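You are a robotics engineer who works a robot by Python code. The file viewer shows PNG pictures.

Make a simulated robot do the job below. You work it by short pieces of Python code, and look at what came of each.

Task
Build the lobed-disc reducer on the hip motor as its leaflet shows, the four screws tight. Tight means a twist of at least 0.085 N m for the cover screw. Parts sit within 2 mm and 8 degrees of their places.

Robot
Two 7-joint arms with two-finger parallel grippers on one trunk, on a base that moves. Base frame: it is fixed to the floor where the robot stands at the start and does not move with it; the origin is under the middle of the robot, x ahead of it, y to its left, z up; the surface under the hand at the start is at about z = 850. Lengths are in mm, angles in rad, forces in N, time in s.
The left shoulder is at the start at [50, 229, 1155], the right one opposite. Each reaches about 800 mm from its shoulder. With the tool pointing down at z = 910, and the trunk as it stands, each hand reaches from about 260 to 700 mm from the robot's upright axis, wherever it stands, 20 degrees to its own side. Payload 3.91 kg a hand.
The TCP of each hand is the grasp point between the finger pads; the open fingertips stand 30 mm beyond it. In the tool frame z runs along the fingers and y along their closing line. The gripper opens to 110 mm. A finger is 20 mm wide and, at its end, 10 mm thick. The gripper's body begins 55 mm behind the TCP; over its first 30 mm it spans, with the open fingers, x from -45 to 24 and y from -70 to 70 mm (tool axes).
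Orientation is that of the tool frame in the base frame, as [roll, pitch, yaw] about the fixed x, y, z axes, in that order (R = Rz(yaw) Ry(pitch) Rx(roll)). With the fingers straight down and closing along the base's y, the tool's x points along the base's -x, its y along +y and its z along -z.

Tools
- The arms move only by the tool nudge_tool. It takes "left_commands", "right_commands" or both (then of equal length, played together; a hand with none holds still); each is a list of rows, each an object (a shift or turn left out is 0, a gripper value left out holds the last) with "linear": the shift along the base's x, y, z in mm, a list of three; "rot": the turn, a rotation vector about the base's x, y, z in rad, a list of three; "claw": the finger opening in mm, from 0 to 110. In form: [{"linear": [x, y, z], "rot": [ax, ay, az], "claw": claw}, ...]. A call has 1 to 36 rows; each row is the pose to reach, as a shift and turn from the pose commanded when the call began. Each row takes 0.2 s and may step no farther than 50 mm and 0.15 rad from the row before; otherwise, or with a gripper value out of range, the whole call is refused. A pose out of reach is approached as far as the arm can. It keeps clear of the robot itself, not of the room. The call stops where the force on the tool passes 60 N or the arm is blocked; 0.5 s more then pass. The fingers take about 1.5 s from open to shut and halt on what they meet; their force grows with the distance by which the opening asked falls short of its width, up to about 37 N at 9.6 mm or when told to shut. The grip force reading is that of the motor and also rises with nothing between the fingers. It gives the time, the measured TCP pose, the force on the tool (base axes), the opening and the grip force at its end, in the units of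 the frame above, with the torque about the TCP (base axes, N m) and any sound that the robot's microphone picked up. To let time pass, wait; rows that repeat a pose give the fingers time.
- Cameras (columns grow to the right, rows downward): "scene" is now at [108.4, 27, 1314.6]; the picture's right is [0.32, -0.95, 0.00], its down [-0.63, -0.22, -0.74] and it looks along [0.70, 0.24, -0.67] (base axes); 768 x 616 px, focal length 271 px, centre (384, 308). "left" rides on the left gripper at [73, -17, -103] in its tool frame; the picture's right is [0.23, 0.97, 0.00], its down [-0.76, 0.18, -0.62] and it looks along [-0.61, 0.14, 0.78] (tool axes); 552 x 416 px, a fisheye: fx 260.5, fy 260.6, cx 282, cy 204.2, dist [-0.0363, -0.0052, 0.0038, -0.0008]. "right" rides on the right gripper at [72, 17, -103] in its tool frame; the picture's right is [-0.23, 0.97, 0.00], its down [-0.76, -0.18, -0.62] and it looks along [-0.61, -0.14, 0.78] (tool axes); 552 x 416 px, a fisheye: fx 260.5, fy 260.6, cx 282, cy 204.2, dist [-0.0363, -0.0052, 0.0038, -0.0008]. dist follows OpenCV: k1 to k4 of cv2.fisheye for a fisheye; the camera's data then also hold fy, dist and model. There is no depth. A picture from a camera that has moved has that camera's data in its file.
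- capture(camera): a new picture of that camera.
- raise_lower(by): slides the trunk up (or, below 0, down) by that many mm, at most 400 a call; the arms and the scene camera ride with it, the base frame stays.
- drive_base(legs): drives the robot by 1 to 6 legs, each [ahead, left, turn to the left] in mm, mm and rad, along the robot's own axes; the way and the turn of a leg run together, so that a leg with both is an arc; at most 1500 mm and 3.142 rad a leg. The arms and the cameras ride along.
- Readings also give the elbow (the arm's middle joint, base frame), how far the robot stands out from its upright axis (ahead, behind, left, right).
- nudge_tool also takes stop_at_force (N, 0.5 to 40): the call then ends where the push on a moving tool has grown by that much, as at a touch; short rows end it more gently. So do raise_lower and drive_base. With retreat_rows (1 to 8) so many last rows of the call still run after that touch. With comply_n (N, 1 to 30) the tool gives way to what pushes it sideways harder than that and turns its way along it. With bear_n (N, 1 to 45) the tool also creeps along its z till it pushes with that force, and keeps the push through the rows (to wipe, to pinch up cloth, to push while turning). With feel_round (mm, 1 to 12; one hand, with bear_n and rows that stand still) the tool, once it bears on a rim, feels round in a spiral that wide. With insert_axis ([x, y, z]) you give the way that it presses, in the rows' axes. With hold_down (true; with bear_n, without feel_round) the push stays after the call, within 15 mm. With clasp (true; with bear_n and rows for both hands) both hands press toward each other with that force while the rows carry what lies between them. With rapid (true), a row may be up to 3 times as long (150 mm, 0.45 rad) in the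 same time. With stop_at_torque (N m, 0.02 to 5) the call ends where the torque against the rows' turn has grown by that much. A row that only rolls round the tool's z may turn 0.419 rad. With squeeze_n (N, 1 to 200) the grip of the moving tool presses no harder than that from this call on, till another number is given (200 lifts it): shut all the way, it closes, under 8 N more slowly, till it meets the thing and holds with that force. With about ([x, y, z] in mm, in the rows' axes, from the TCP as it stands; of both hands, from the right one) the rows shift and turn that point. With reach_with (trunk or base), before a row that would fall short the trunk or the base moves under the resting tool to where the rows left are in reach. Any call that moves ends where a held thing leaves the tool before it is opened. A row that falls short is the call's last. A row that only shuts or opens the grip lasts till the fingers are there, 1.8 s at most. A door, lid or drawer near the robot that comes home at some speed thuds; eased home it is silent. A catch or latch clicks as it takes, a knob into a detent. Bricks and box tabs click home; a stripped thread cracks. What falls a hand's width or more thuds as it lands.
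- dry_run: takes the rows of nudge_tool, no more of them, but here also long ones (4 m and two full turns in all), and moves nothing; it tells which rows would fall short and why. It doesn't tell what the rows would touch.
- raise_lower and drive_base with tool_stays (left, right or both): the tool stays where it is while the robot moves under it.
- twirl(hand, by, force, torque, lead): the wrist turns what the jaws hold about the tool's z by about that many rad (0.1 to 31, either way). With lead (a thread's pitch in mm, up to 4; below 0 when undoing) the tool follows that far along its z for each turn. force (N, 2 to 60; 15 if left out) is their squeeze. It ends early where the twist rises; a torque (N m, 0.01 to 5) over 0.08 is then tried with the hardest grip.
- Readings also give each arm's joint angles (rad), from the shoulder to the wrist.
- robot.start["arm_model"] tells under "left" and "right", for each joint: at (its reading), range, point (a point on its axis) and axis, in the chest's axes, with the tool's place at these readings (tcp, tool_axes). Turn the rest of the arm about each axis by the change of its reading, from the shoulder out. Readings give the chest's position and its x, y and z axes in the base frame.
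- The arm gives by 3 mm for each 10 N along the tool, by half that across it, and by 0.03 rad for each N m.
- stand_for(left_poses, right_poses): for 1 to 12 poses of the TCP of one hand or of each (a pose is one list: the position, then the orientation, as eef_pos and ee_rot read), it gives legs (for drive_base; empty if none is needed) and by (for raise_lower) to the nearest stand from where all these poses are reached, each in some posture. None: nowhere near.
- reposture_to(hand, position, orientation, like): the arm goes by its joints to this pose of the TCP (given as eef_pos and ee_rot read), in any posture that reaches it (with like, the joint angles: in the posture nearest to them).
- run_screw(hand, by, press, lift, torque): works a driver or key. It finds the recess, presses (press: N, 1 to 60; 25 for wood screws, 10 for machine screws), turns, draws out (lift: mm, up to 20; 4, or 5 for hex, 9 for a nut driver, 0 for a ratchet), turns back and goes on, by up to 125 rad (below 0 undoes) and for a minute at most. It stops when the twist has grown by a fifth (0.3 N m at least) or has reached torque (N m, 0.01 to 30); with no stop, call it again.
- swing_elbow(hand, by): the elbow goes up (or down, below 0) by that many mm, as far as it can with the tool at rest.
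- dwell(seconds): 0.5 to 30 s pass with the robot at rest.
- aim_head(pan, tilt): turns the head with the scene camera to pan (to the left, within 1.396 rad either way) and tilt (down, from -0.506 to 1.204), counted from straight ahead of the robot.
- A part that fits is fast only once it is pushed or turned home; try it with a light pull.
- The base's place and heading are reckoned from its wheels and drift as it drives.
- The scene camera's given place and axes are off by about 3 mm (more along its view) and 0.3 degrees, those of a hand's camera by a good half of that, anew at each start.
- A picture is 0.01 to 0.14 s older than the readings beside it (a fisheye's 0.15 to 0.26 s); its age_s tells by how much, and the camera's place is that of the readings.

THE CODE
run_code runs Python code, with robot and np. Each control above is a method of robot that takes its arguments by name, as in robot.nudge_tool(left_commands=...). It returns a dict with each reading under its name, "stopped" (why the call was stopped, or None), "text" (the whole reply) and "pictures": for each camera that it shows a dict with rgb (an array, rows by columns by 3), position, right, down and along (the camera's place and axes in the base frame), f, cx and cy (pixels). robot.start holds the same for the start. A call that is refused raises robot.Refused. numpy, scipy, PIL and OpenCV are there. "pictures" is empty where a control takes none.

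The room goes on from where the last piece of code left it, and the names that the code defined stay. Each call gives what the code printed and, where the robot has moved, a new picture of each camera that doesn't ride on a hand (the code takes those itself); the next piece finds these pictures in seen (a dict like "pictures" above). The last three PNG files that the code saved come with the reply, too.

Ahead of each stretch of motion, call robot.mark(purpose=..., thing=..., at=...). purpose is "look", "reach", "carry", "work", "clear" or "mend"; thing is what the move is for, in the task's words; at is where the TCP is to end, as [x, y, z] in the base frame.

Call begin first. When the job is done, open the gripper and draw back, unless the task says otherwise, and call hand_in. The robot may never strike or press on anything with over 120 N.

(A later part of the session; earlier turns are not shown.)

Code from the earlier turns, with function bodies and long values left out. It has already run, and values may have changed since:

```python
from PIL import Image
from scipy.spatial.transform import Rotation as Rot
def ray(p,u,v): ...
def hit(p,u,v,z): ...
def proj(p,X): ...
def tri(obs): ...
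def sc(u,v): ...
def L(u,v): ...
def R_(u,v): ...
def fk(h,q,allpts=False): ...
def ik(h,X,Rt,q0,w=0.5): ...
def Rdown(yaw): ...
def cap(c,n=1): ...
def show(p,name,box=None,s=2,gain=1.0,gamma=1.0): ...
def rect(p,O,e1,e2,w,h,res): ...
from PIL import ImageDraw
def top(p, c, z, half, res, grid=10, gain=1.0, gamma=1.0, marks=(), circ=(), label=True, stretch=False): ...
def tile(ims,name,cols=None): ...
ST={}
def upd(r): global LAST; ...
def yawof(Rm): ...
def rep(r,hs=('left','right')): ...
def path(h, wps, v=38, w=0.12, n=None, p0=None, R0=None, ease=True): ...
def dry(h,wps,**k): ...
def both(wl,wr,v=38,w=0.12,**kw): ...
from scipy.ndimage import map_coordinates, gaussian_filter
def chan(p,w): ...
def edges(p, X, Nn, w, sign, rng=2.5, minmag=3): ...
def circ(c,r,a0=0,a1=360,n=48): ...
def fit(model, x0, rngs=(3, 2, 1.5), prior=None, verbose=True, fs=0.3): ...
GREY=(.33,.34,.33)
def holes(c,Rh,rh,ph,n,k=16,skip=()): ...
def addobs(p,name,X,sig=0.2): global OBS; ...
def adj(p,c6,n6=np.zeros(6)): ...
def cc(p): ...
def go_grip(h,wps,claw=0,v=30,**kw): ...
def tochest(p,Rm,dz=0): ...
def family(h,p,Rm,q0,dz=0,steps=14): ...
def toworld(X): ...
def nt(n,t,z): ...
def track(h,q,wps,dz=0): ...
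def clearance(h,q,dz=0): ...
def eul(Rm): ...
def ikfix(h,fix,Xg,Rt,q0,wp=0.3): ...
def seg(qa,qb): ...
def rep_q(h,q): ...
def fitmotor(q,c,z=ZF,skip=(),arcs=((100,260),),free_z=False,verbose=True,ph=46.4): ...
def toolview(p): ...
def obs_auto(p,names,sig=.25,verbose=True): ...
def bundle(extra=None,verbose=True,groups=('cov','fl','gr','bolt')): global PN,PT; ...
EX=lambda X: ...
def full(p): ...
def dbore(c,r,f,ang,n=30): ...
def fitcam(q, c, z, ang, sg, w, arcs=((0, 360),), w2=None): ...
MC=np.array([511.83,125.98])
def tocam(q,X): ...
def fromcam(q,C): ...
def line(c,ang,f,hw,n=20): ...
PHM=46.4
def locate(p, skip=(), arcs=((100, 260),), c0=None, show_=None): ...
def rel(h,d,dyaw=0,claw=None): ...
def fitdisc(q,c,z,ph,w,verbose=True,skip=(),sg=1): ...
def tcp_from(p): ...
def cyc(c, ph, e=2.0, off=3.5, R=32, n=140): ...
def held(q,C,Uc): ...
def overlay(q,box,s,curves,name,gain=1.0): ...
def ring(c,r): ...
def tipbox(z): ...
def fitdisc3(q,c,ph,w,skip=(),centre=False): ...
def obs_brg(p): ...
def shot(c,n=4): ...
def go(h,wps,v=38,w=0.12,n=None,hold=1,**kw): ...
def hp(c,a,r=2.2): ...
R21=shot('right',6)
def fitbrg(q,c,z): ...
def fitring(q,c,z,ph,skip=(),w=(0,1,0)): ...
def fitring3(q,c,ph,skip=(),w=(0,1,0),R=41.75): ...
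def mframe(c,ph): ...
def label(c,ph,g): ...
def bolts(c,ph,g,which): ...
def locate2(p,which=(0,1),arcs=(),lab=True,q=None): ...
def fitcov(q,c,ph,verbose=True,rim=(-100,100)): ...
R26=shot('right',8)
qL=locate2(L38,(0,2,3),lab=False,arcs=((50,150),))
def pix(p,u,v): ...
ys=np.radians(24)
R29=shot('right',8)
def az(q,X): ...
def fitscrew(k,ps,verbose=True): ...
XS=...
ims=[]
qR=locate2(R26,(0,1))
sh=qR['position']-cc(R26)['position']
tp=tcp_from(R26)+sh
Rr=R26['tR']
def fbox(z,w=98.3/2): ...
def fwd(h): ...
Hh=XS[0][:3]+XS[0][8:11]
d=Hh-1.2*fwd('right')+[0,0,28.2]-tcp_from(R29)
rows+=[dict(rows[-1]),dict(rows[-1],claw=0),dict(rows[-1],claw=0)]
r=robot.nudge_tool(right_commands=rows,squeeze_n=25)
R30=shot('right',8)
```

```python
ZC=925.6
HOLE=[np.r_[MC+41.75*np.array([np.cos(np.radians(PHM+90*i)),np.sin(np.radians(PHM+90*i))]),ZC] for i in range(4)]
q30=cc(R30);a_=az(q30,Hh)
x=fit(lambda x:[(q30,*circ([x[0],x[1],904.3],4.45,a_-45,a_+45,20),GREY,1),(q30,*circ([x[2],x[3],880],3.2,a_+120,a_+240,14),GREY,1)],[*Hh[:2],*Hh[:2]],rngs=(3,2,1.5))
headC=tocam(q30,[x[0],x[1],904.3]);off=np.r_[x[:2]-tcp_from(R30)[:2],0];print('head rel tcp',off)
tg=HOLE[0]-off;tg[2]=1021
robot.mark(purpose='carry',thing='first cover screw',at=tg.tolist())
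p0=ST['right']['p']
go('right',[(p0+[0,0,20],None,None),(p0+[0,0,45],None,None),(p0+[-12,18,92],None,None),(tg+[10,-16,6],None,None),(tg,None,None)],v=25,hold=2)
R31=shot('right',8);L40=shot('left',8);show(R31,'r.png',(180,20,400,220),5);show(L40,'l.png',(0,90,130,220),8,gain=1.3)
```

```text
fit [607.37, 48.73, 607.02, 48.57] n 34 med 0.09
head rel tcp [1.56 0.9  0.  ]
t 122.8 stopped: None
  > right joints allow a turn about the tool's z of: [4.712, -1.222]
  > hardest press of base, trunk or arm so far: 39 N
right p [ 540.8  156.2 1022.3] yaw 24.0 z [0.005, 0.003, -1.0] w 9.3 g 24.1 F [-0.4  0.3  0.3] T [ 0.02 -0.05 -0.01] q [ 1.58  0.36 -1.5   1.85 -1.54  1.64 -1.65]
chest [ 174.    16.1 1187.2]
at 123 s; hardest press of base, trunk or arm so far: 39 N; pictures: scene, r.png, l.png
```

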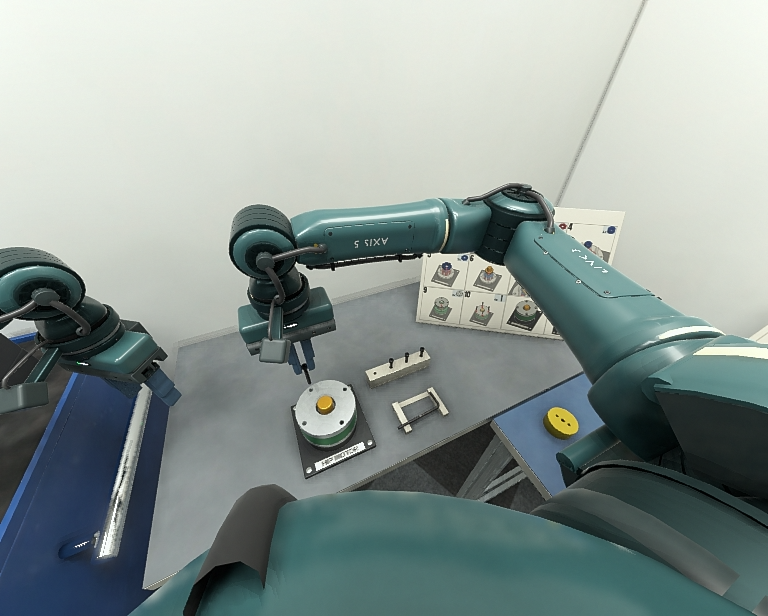

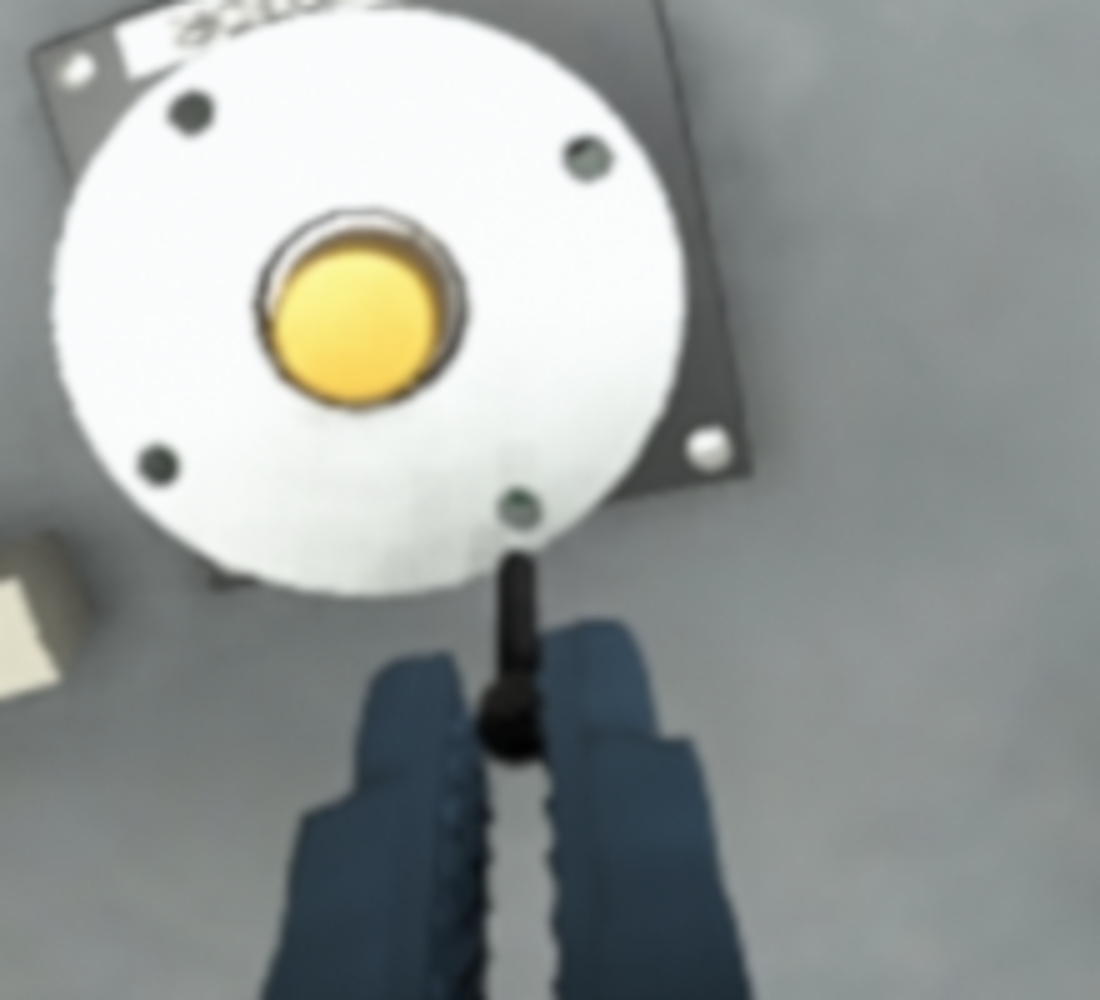

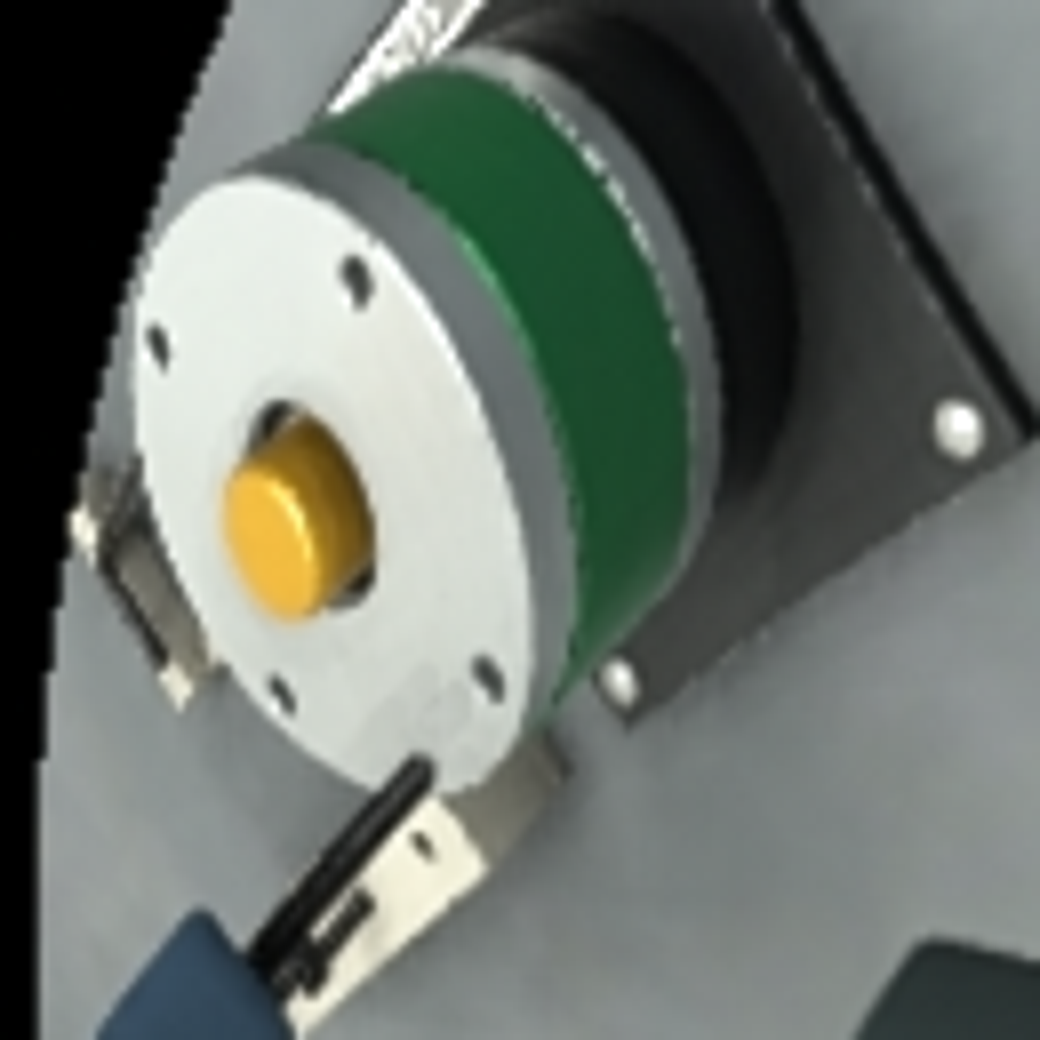

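```python
C3=np.r_[MC,ZC]
def locc(p,skip=(),arcs=((0,360),),verbose=True):
    q=cc(p)
    def m(x): return [(q,*holes(x[:3],41.75,x[3],x[4],4,k=24,skip=skip),GREY,1)]+[(q,*circ(x[:3],49.3,*a,n=max(12,(a[1]-a[0])//5)),GREY,-1) for a in arcs]
    x=fit(m,[*C3,3.5,PHM],rngs=(5,3,1.5,1.5),prior=lambda y:np.array([(y[2]-ZC)*.15,(y[3]-3.5)*2]),verbose=verbose)
    Rz=Rot.from_euler('z',np.radians(PHM-x[4])).as_matrix()
    q2=dict(q);q2.update(position=C3+Rz@(q['position']-x[:3]),right=Rz@q['right'],down=Rz@q['down'],along=Rz@q['along']);return q2
def shank(q,Tp,Hd,r=2.6,s0=.08,s1=.5,n=12):
    # silhouette lines of a shank from tip Tp toward head Hd
    ax=(Hd-Tp)/np.linalg.norm(Hd-Tp);X=[];N=[]
    for s in np.linspace(s0,s1,n):
        c=Tp+(Hd-Tp)*s;v=np.cross(ax,c-q['position']);v/=np.linalg.norm(v);X+=[c+r*v,c-r*v];N+=[v,-v]
    return np.array(X),np.array(N),np.tile(ax,(2*n,1))
_edges=edges
def edges(p,X,Nn,w,sign,rng=2.5,minmag=3):
    if isinstance(Nn,tuple): Nn,tang=Nn
    else: tang=np.cross([0,0,1],Nn)
    u=proj(p,X);ut=proj(p,X+0.1*tang)-u; ut/=np.linalg.norm(ut,axis=1)[:,None]
    n=np.stack([-ut[:,1],ut[:,0]],1); un=proj(p,X+0.1*Nn)-u; n*=np.sign((n*un).sum(1))[:,None]
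    s=np.arange(-rng,rng+.01,.05); I=chan(p,w);pts=u[:,None]+s[None,:,None]*n[:,None]
    f=lambda q:map_coordinates(I,[q[...,1],q[...,0]],order=3,mode='nearest')
    g=f(pts+.6*n[:,None])-f(pts-.6*n[:,None]);g=g*sign if sign else np.abs(g)
    k=g.argmax(1); mag=g.max(1); ok=(k>0)&(k<len(s)-1)&(mag>minmag)
    return u+s[k][:,None]*n,n,ok,mag
def fittip(qR,qL,L0=50,useL=True,s1L=.7):
    Hd=fromcam(qR,headC)
    def m(x):
        Tp=x[:3];o=[]
        X,N,Tg=shank(qR,Tp,Hd,x[3],.05,.45);o.append((qR,X,(N,Tg),GREY,1))
        a_=az(qR,Tp);o.append((qR,*circ(Tp,x[3]-.3,a_+130,a_+230,10),GREY,1))
        if useL:
            dl=np.r_[x[4:6],0]
            X,N,Tg=shank(qL,Tp,Hd+dl,x[3],.05,s1L);o.append((qL,X,(N,Tg),GREY,1))
            a_=az(qL,Tp);o.append((qL,*circ(Tp,x[3]-.3,a_+130,a_+230,10),GREY,1))
        return o
    x=fit(m,[*(Hd-[0,0,L0]),2.7,0,0],rngs=(4,3,2,1.5),prior=lambda y:np.r_[y[4:6]*1.,(y[2]-Hd[2]+L0)*(.02 if useL else 2)],verbose=False)
    print('head',Hd,'tip',x[:3],'r %.2f'%x[3],'length %.1f'%(Hd[2]-x[2]),'dl',x[4:6]);return Hd,x[:3]
qR=locc(R31,arcs=((-90,20),(70,170)));qL=locc(L40,skip=(),arcs=((60,200),(230,330)))
Hd,Tp=fittip(qR,qL,50);print('hole',HOLE[0])
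cur=[(np.array([Hd,Tp]),(255,0,0)),(ring(Tp,2.6),(255,255,0))]+[(ring(h,3.5),(0,255,255)) for h in HOLE]
tile([overlay(qR,(250,105,320,185),8,cur,'t.png',1.2),overlay(qL,(15,155,85,235),8,cur,'t.png',1.3)],'a.png')
```

```text
fit [512.58, 126.53, 926.26, 3.48, 46.3] n 140 med 0.1
fit [512.52, 126.48, 926.25, 3.32, 46.46] n 146 med 0.15
head [542.32 156.05 994.29] tip [543.03 156.2  943.03] r 2.66 length 51.3 dl [0.04 0.02]
hole [540.62 156.21 925.6 ]
at 123 s; hardest press of base, trunk or arm so far: 39 N; pictures: t.png, a.png
```

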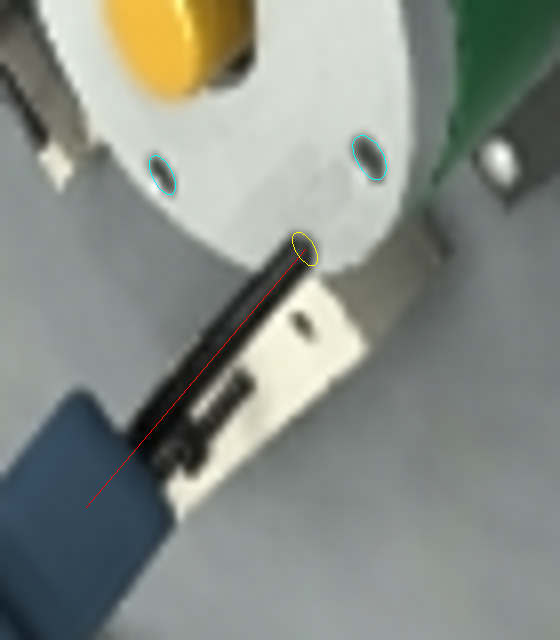

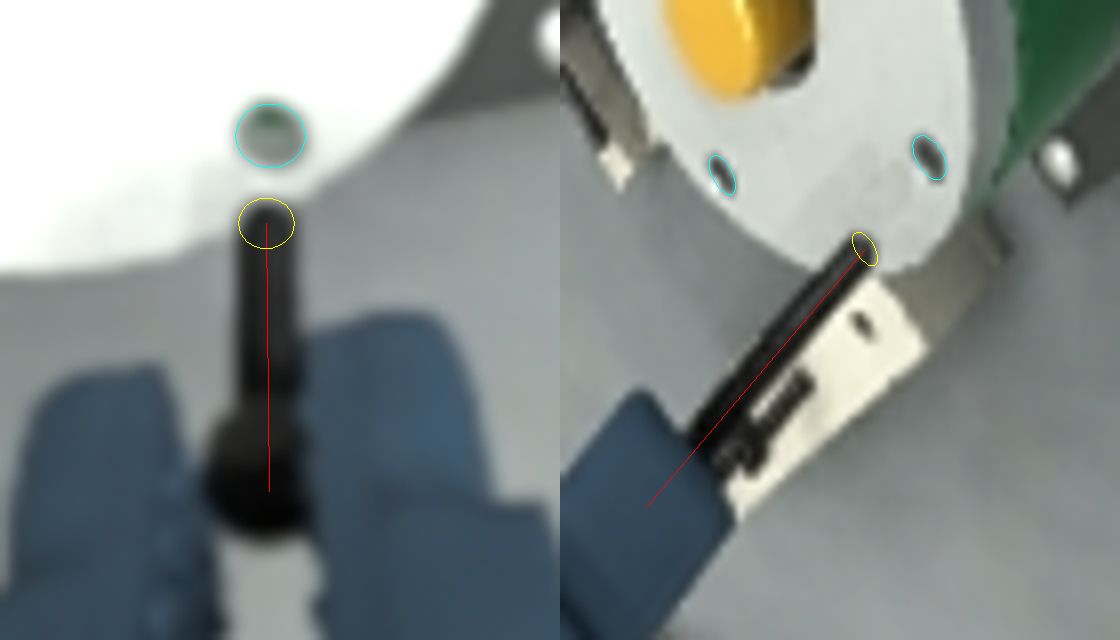

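```python
def aim(Hd,Tp,hole,dz):
    lean=(Tp-Hd)/np.linalg.norm(Tp-Hd);rv=np.cross(lean,[0,0,-1.])*0.85
    tipv=Tp-Hd+[0,0,-28.5];mv=np.cross(rv,tipv)
    d=np.r_[hole[:2]-Tp[:2],dz]-mv;return d,rv
d,rv=aim(Hd,Tp,HOLE[0],928.8-Tp[2]);print(d,rv)
go('right',[(ST['right']['p']+d,rv,None)],v=8,hold=2)
R32=shot('right',8);L41=shot('left',8)
qR=locc(R32,skip=(0,),arcs=((-90,10),(80,170)));qL=locc(L41,skip=(0,),arcs=((70,200),(230,330)))
Hd,Tp=fittip(qR,qL,51.3);print('hole',HOLE[0])
def tipview(k):
    cur=[(np.array([Hd,Tp]),(255,0,0)),(ring(Tp,2.6),(255,255,0))]+[(ring(h,3.5),(0,255,255)) for h in HOLE];ims=[]
    for q_ in (qR,qL):
        uv=proj(q_,HOLE[k]+[0,0,12]).astype(int);ims.append(overlay(q_,(uv[0]-35,uv[1]-35,uv[0]+35,uv[1]+35),8,cur,'/tmp/t.png',1.2))
    tile(ims,'a.png')
tipview(0)
```

```text
[ -1.47   0.21 -14.22] [-0.    0.01  0.  ]
t 124.0 stopped: None
  > right joints allow a turn about the tool's z of: [4.538, -1.222]
  > hardest press of base, trunk or arm so far: 39 N
right p [ 538.2  154.  1006.5] yaw 23.9 z [-0.006, 0.003, -1.0] w 9.3 g 24.1 F [-0.1  0.   0.4] T [ 0.02 -0.02 -0.03] q [ 1.55  0.36 -1.52  1.85 -1.57  1.61 -1.65]
chest [ 174.    16.2 1187.2]
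fit [511.06, 126.79, 924.84, 3.5, 46.2] n 112 med 0.11
fit [512.34, 127.22, 926.45, 3.32, 46.45] n 120 med 0.15
head [541.01 155.13 978.77] tip [540.89 155.21 924.28] r 2.68 length 54.5 dl [0.48 0.07]
hole [540.62 156.21 925.6 ]
at 124 s; hardest press of base, trunk or arm so far: 39 N; pictures: scene, t.png, a.png
```

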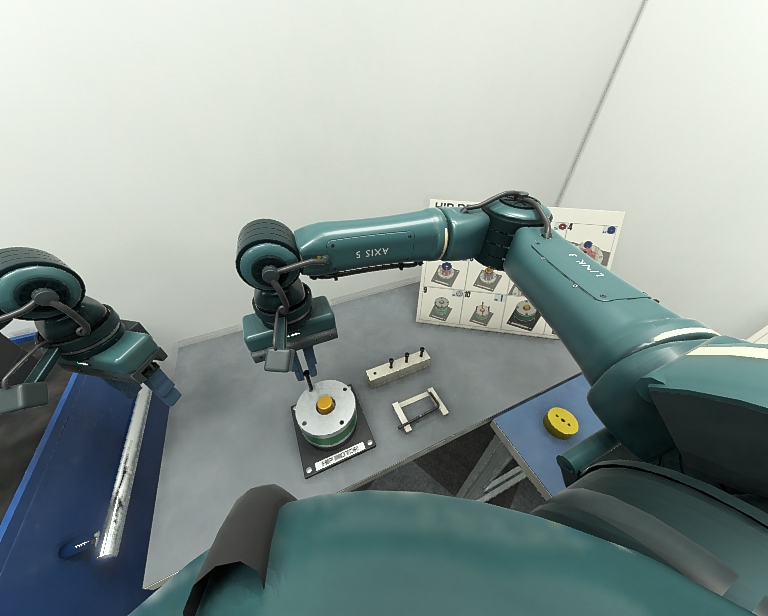

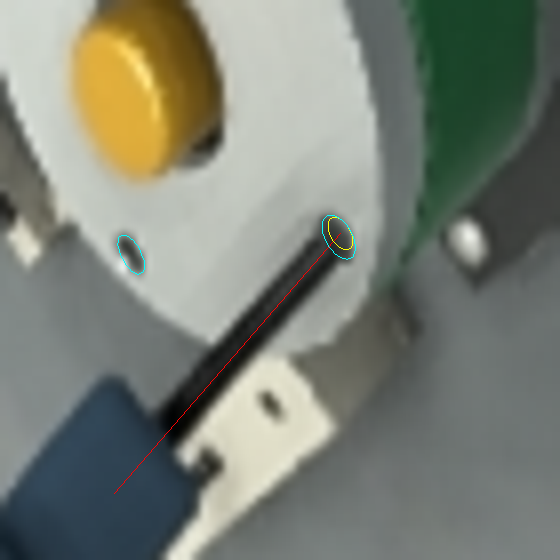

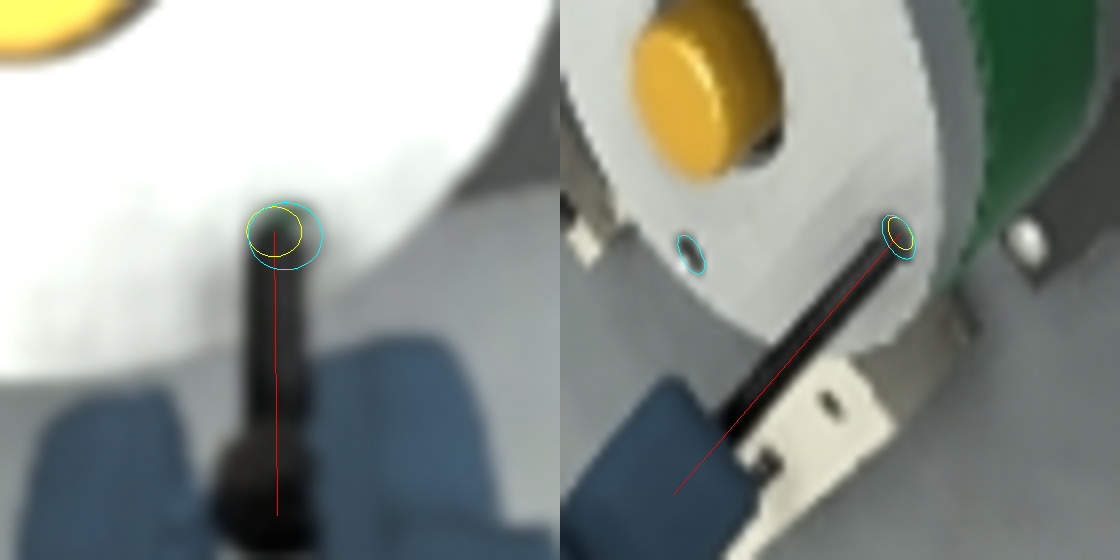

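```python
robot.mark(purpose='work',thing='first cover screw into its hole',at=[538,155,965])
def feed(dx,dy,total):
    zs=[0,1,2.5,4,6,9,12,14,16,19,23,27,31,35];zs=[z for z in zs if z<total-5]+list(np.arange(total-4,total+6.1,1.5))
    rows=[dict(linear=[dx,dy,-z]) for z in zs]
    r=robot.nudge_tool(right_commands=rows,stop_at_force=5);rep(r,('right',));return r
feed(-.3,1.1,41.5)
R33=shot('right',8);L42=shot('left',8)
qR=locc(R33,skip=(0,),arcs=((-90,-20),(110,170)));print('head',fromcam(qR,headC))
show(R33,'r.png',(180,20,400,220),5);show(L42,'l.png',(0,90,130,220),8,gain=1.3)
```

```text
t 128.8 stopped: stopped in row 21 (right hand): the force on the tool changed by as much as was asked; the commanded pose now lies on the row's line, as far along as the tool got
  > right joints allow a turn about the tool's z of: [4.712, -1.222]
  > hardest press of base, trunk or arm so far: 39 N
  > stopped in row 21 (right hand): the force on the tool changed by as much as was asked; the commanded pose now lies on the row's line, as far along as the tool got
right p [538.5 157.1 966.1] yaw 23.9 z [-0.005, 0.001, -1.0] w 9.3 g 24.0 F [0.1 2.8 0.2] T [ 0.04 -0.05  0.01] q [ 1.49  0.36 -1.58  1.84 -1.65  1.55 -1.66]
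chest [ 174.    16.5 1187.2]
fit [511.76, 126.62, 924.95, 3.63, 46.44] n 100 med 0.15
head [540.37 156.35 937.01]
at 129 s; hardest press of base, trunk or arm so far: 39 N; pictures: scene, r.png, l.png
```

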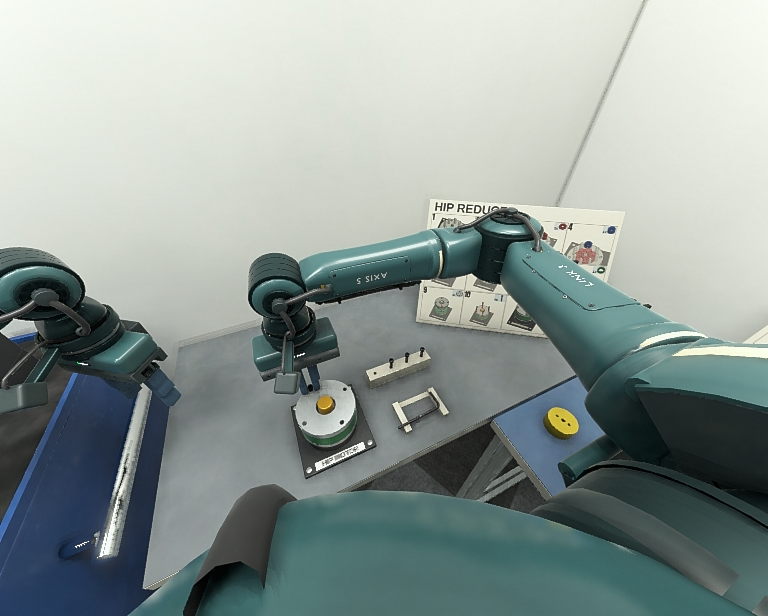

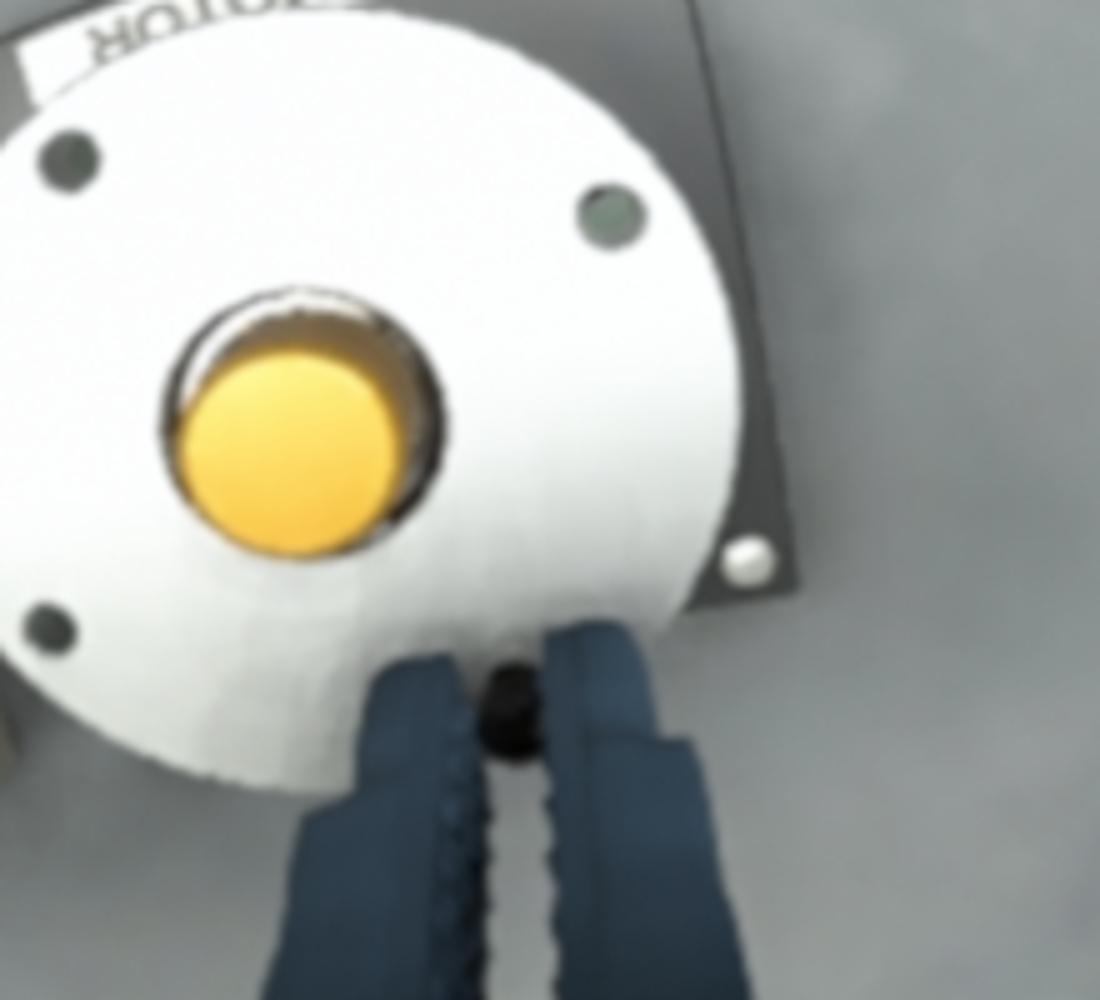

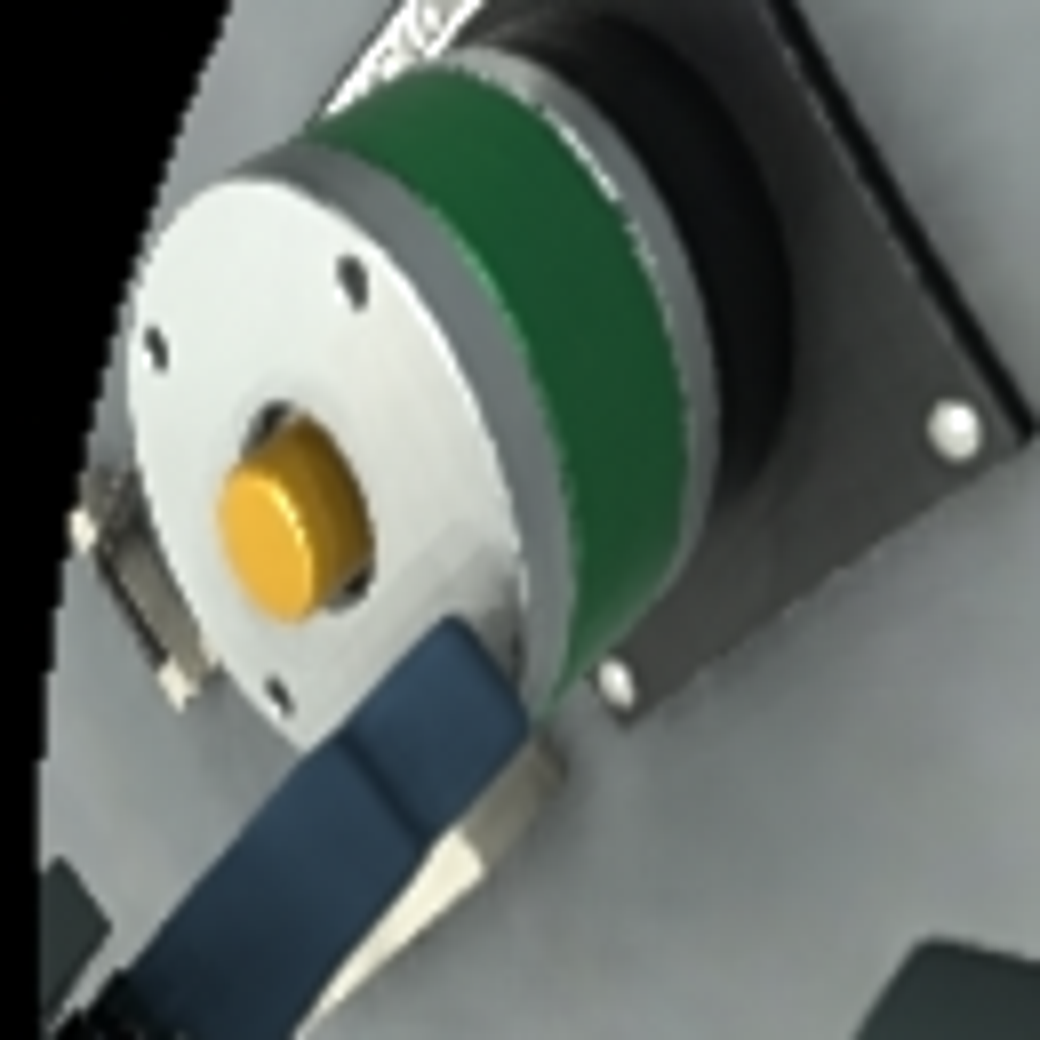

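```python
robot.mark(purpose='work',thing='first cover screw',at=[538.5,157.1,964.5])
r=robot.twirl(hand='right',by=12.6,force=15,torque=0.12,lead=0.8);rep(r,('right',))
R34=shot('right',8);L43=shot('left',8)
show(R34,'r.png');show(L43,'l.png',(0,90,130,220),8,gain=1.3)
```

```text
t 163.6 stopped: None
  > hardest press of base, trunk or arm so far: 39 N
  > fingers rolled: 12.601
  > strokes: 5
right p [538.6 157.7 964. ] yaw -158.3 z [-0.012, -0.001, -1.0] w 16.2 g 0.1 F [0.3 0.  0.1] T [ 0.02 -0.02  0.  ] q [ 1.35  0.35 -1.43  1.83 -1.75  1.68  1.51]
chest [ 174.    16.2 1187.2]
at 164 s; hardest press of base, trunk or arm so far: 39 N; pictures: scene, r.png, l.png
```

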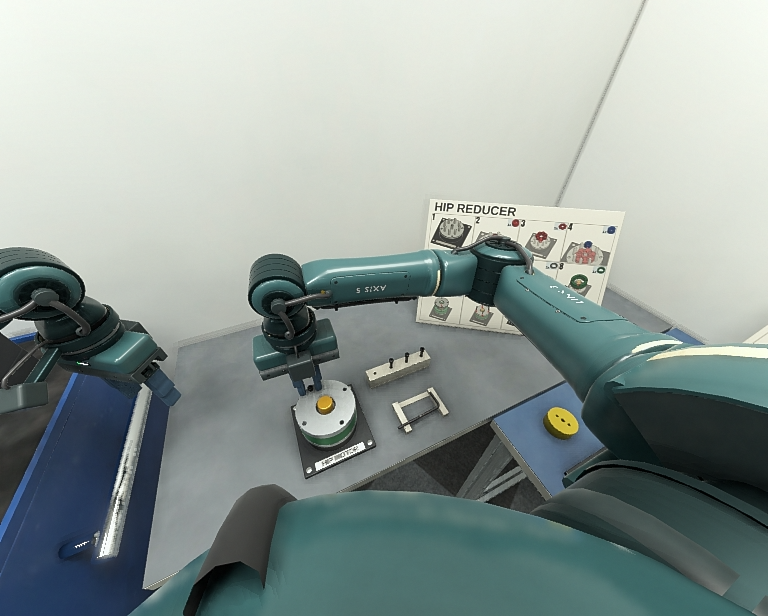

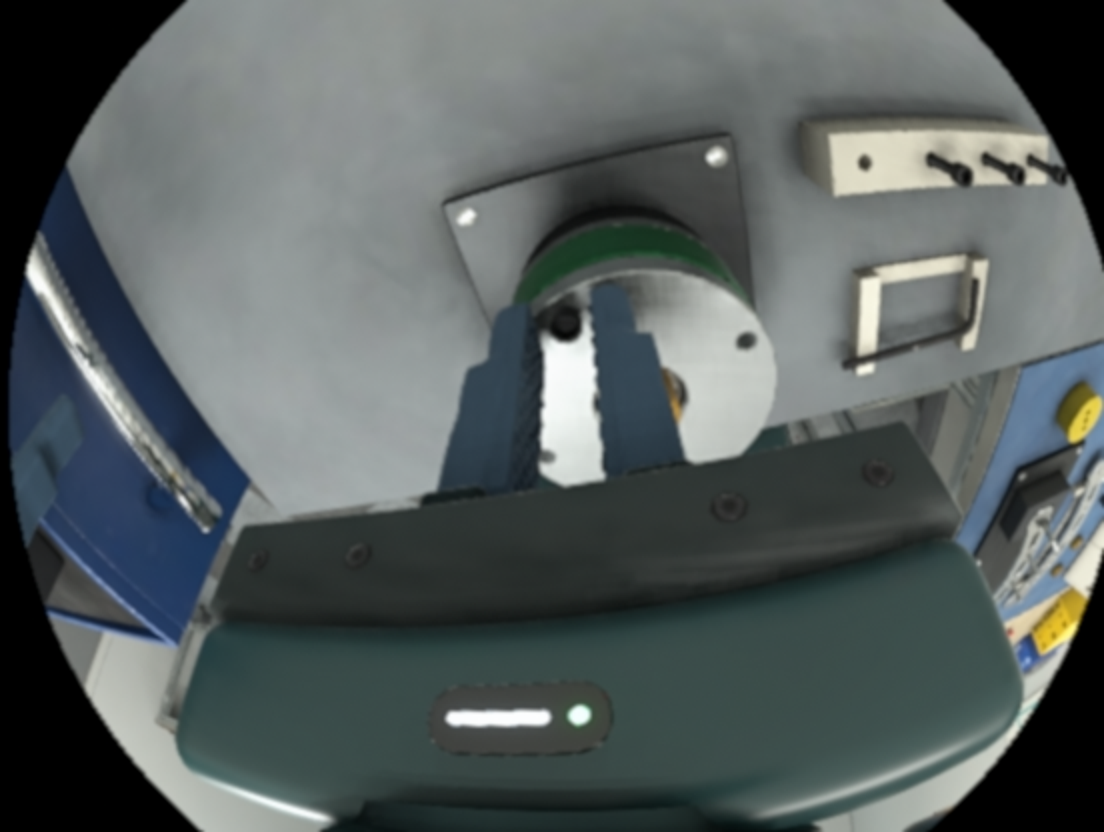

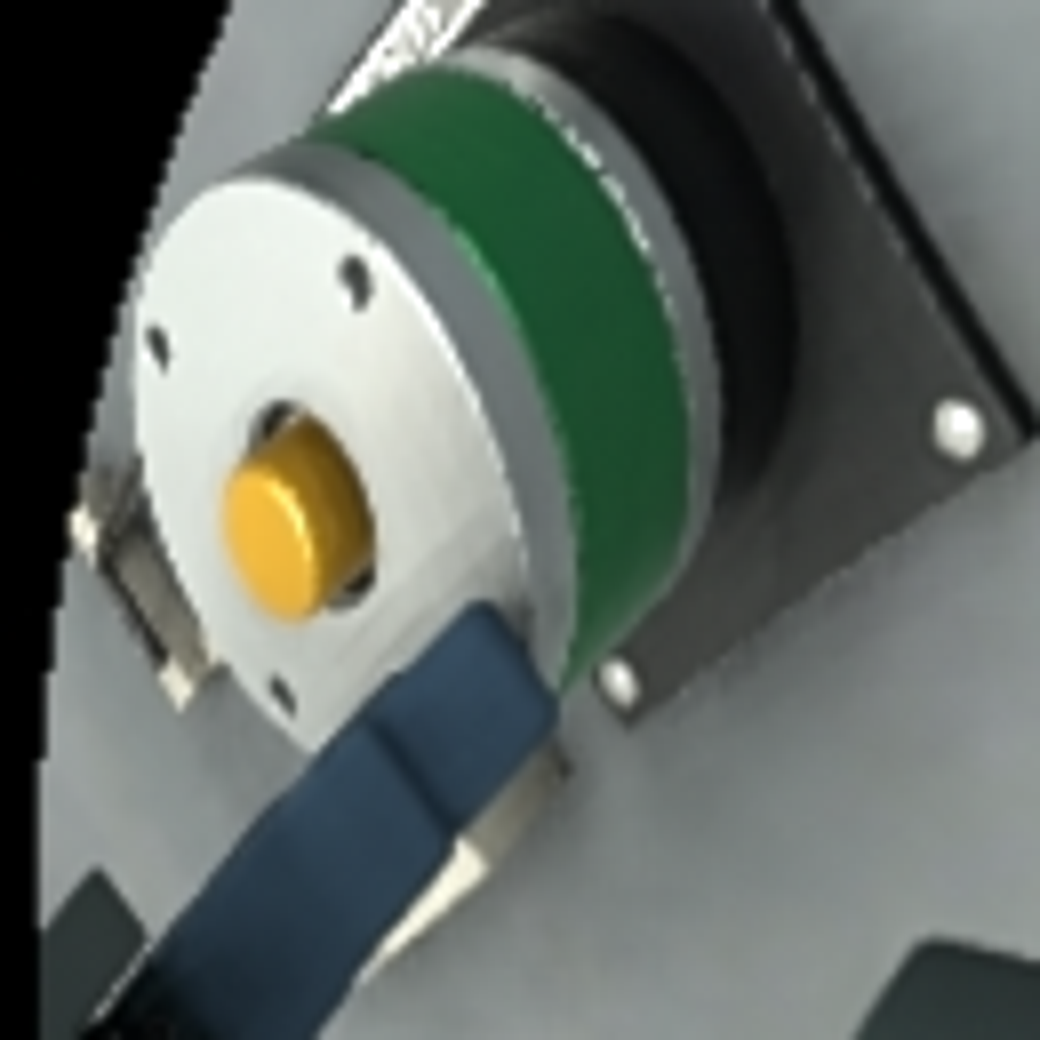

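```python
qR=locc(R34,skip=(0,1,2),arcs=((-110,-10),(10,25)))
q2=locate2(R34,(2,3),lab=False,arcs=((-60,40),));print(qR['position'],q2['position'])
def fithead(q,k,z0,free=False,span=80,verbose=True):
    a_=az(q,HOLE[k]);v=np.array([-np.sin(np.radians(a_)),np.cos(np.radians(a_)),0])
    x=fit(lambda x:[(q,*circ(np.r_[HOLE[k][:2],x[0]]+x[1]*v,x[2],a_-span,a_+span,24),GREY,1)],[z0,0,4.5],rngs=(4,3,2,1.5),prior=lambda y:np.array([(y[2]-4.5)*10]),verbose=verbose)
    return np.r_[HOLE[k][:2],x[0]]+x[1]*v
H=fithead(qR,0,935.5);H2=fithead(q2,0,935.5)
print('head in camera now',tocam(qR,H),'before',headC)
tcpc=tcp_from(R34)+qR['position']-cc(R34)['position'];print('tcp',tcpc,'head-tcp',H-tcpc)
uv=proj(qR,H).astype(int);overlay(qR,(uv[0]-40,uv[1]-40,uv[0]+40,uv[1]+40),10,[(ring(H,4.5),(255,0,0)),(ring(H-[0,0,5.3],4.5),(255,255,0)),(ring(HOLE[0],3.5),(0,255,255)),(ring(C3,49.3),(0,255,255))],'a.png',1.5)
```

```text
fit [509.78, 127.52, 925.7, 3.2, 45.95] n 58 med 0.18
fit [510.83, 127.64, 879.31, 44.76] n 55 med 0.19
[ 616.16  167.65 1063.77] [ 614.23  169.66 1070.6 ]
fit [933.29, 0.22, 4.51] n 25 med 0.06
fit [942.64, -0.5, 4.5] n 25 med 0.06
head in camera now [  0.21 -23.2  149.41] before [  0.67 -22.06 148.82]
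tcp [541.95 156.63 963.24] head-tcp [ -1.29  -0.64 -29.95]
at 164 s; hardest press of base, trunk or arm so far: 39 N; pictures: a.png
```

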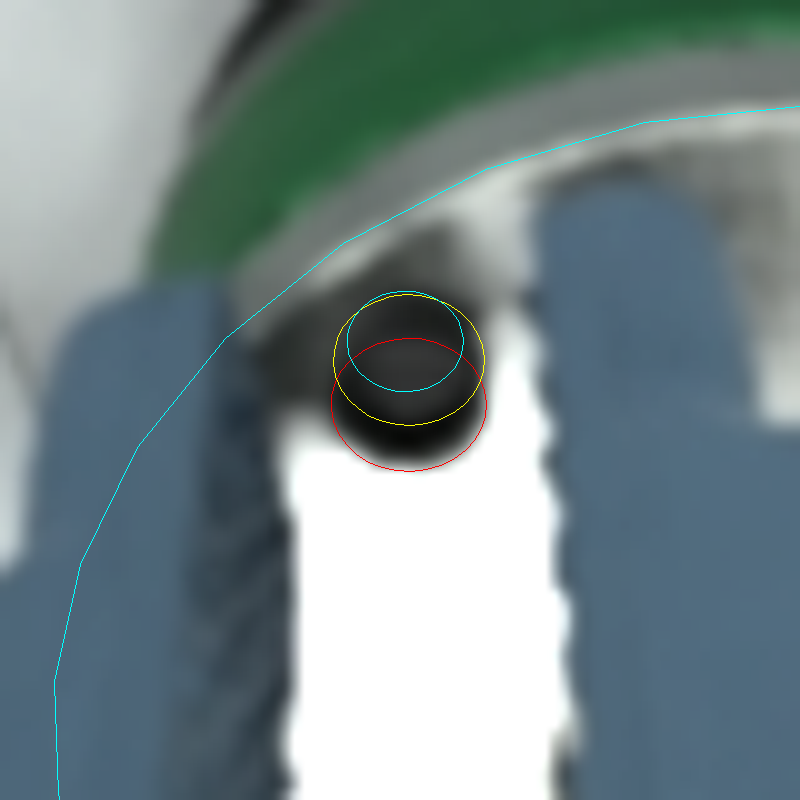

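```python
import inspect
print(ST.keys() if hasattr(ST,'keys') else ST)
pR=shot('right',1); pL=shot('left',1)
show(pL,'a.png',(0,90,130,220),6)
show(pR,'b.png',(0,0,552,416),2)
```

```text
dict_keys(['left', 'right', 'chest', 'cax'])
at 164 s; hardest press of base, trunk or arm so far: 39 N; pictures: a.png, b.png
```

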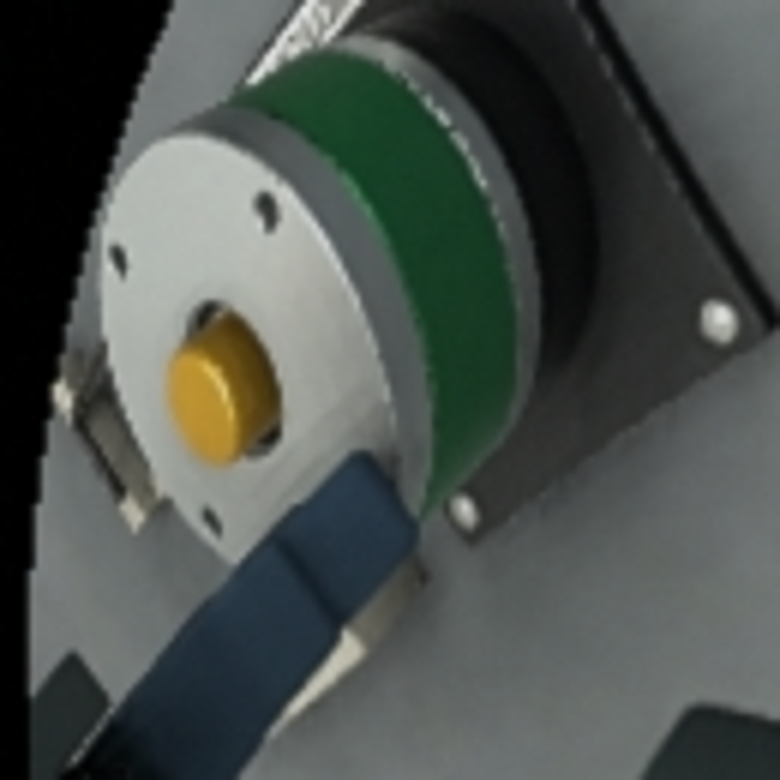

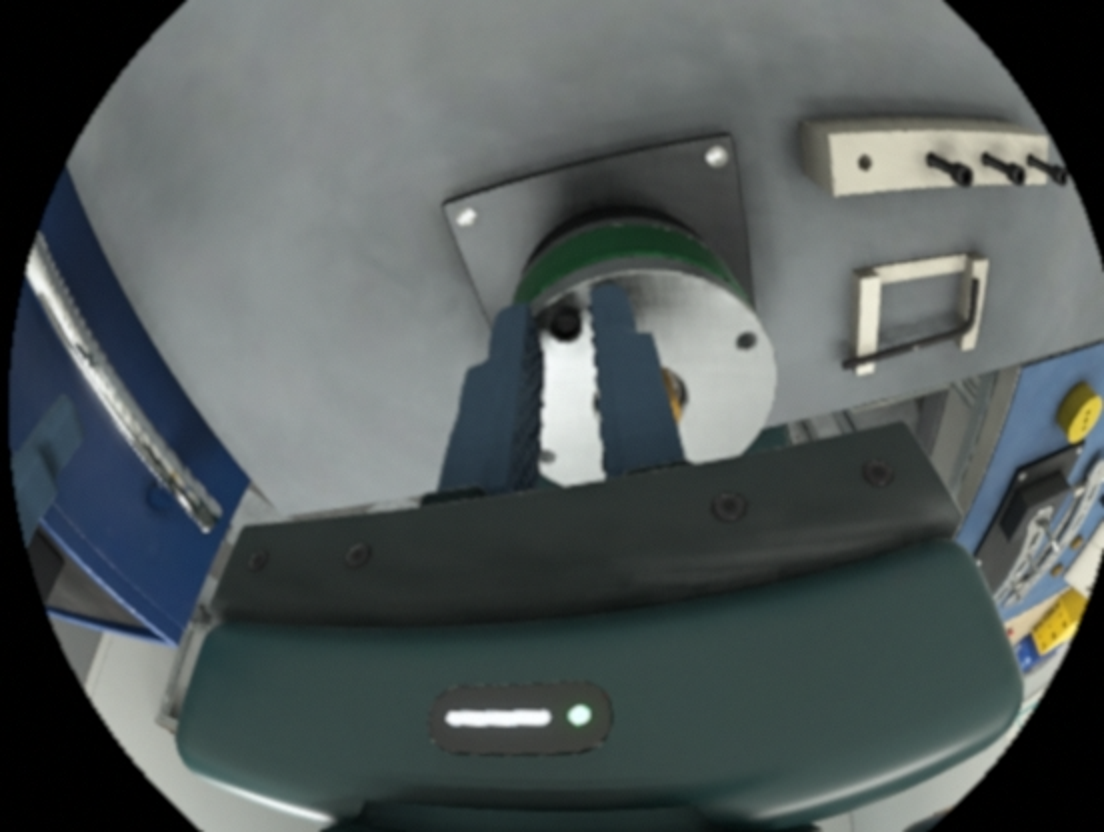

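```python
robot.mark(purpose='work',thing='cover screw 1',at=[538.6,157.7,961.5])
r=robot.twirl(hand='right',by=15.7,force=15,torque=0.12,lead=1.0); rep(r,('right',))
pR=shot('right',4); pL=shot('left',4)
show(pL,'a.png',(0,90,130,220),6)
show(pR,'b.png',(200,90,400,260),5)
```

```text
t 224.7 stopped: the twist at the wrist rose to the torque asked for
  > hardest press of base, trunk or arm so far: 39 N
  > fingers rolled: 15.359
  > strokes: 7
  > stopped: the twist at the wrist rose to the torque asked for
right p [540.  157.4 962.1] yaw -143.7 z [-0.01, 0.001, -1.0] w 16.8 g 0.0 F [0.3 0.1 0.1] T [ 0.   -0.03 -0.01] q [ 1.34  0.35 -1.43  1.83 -1.76  1.68  1.25]
chest [ 174.    16.2 1187.2]
at 225 s; hardest press of base, trunk or arm so far: 39 N; pictures: scene, a.png, b.png
```

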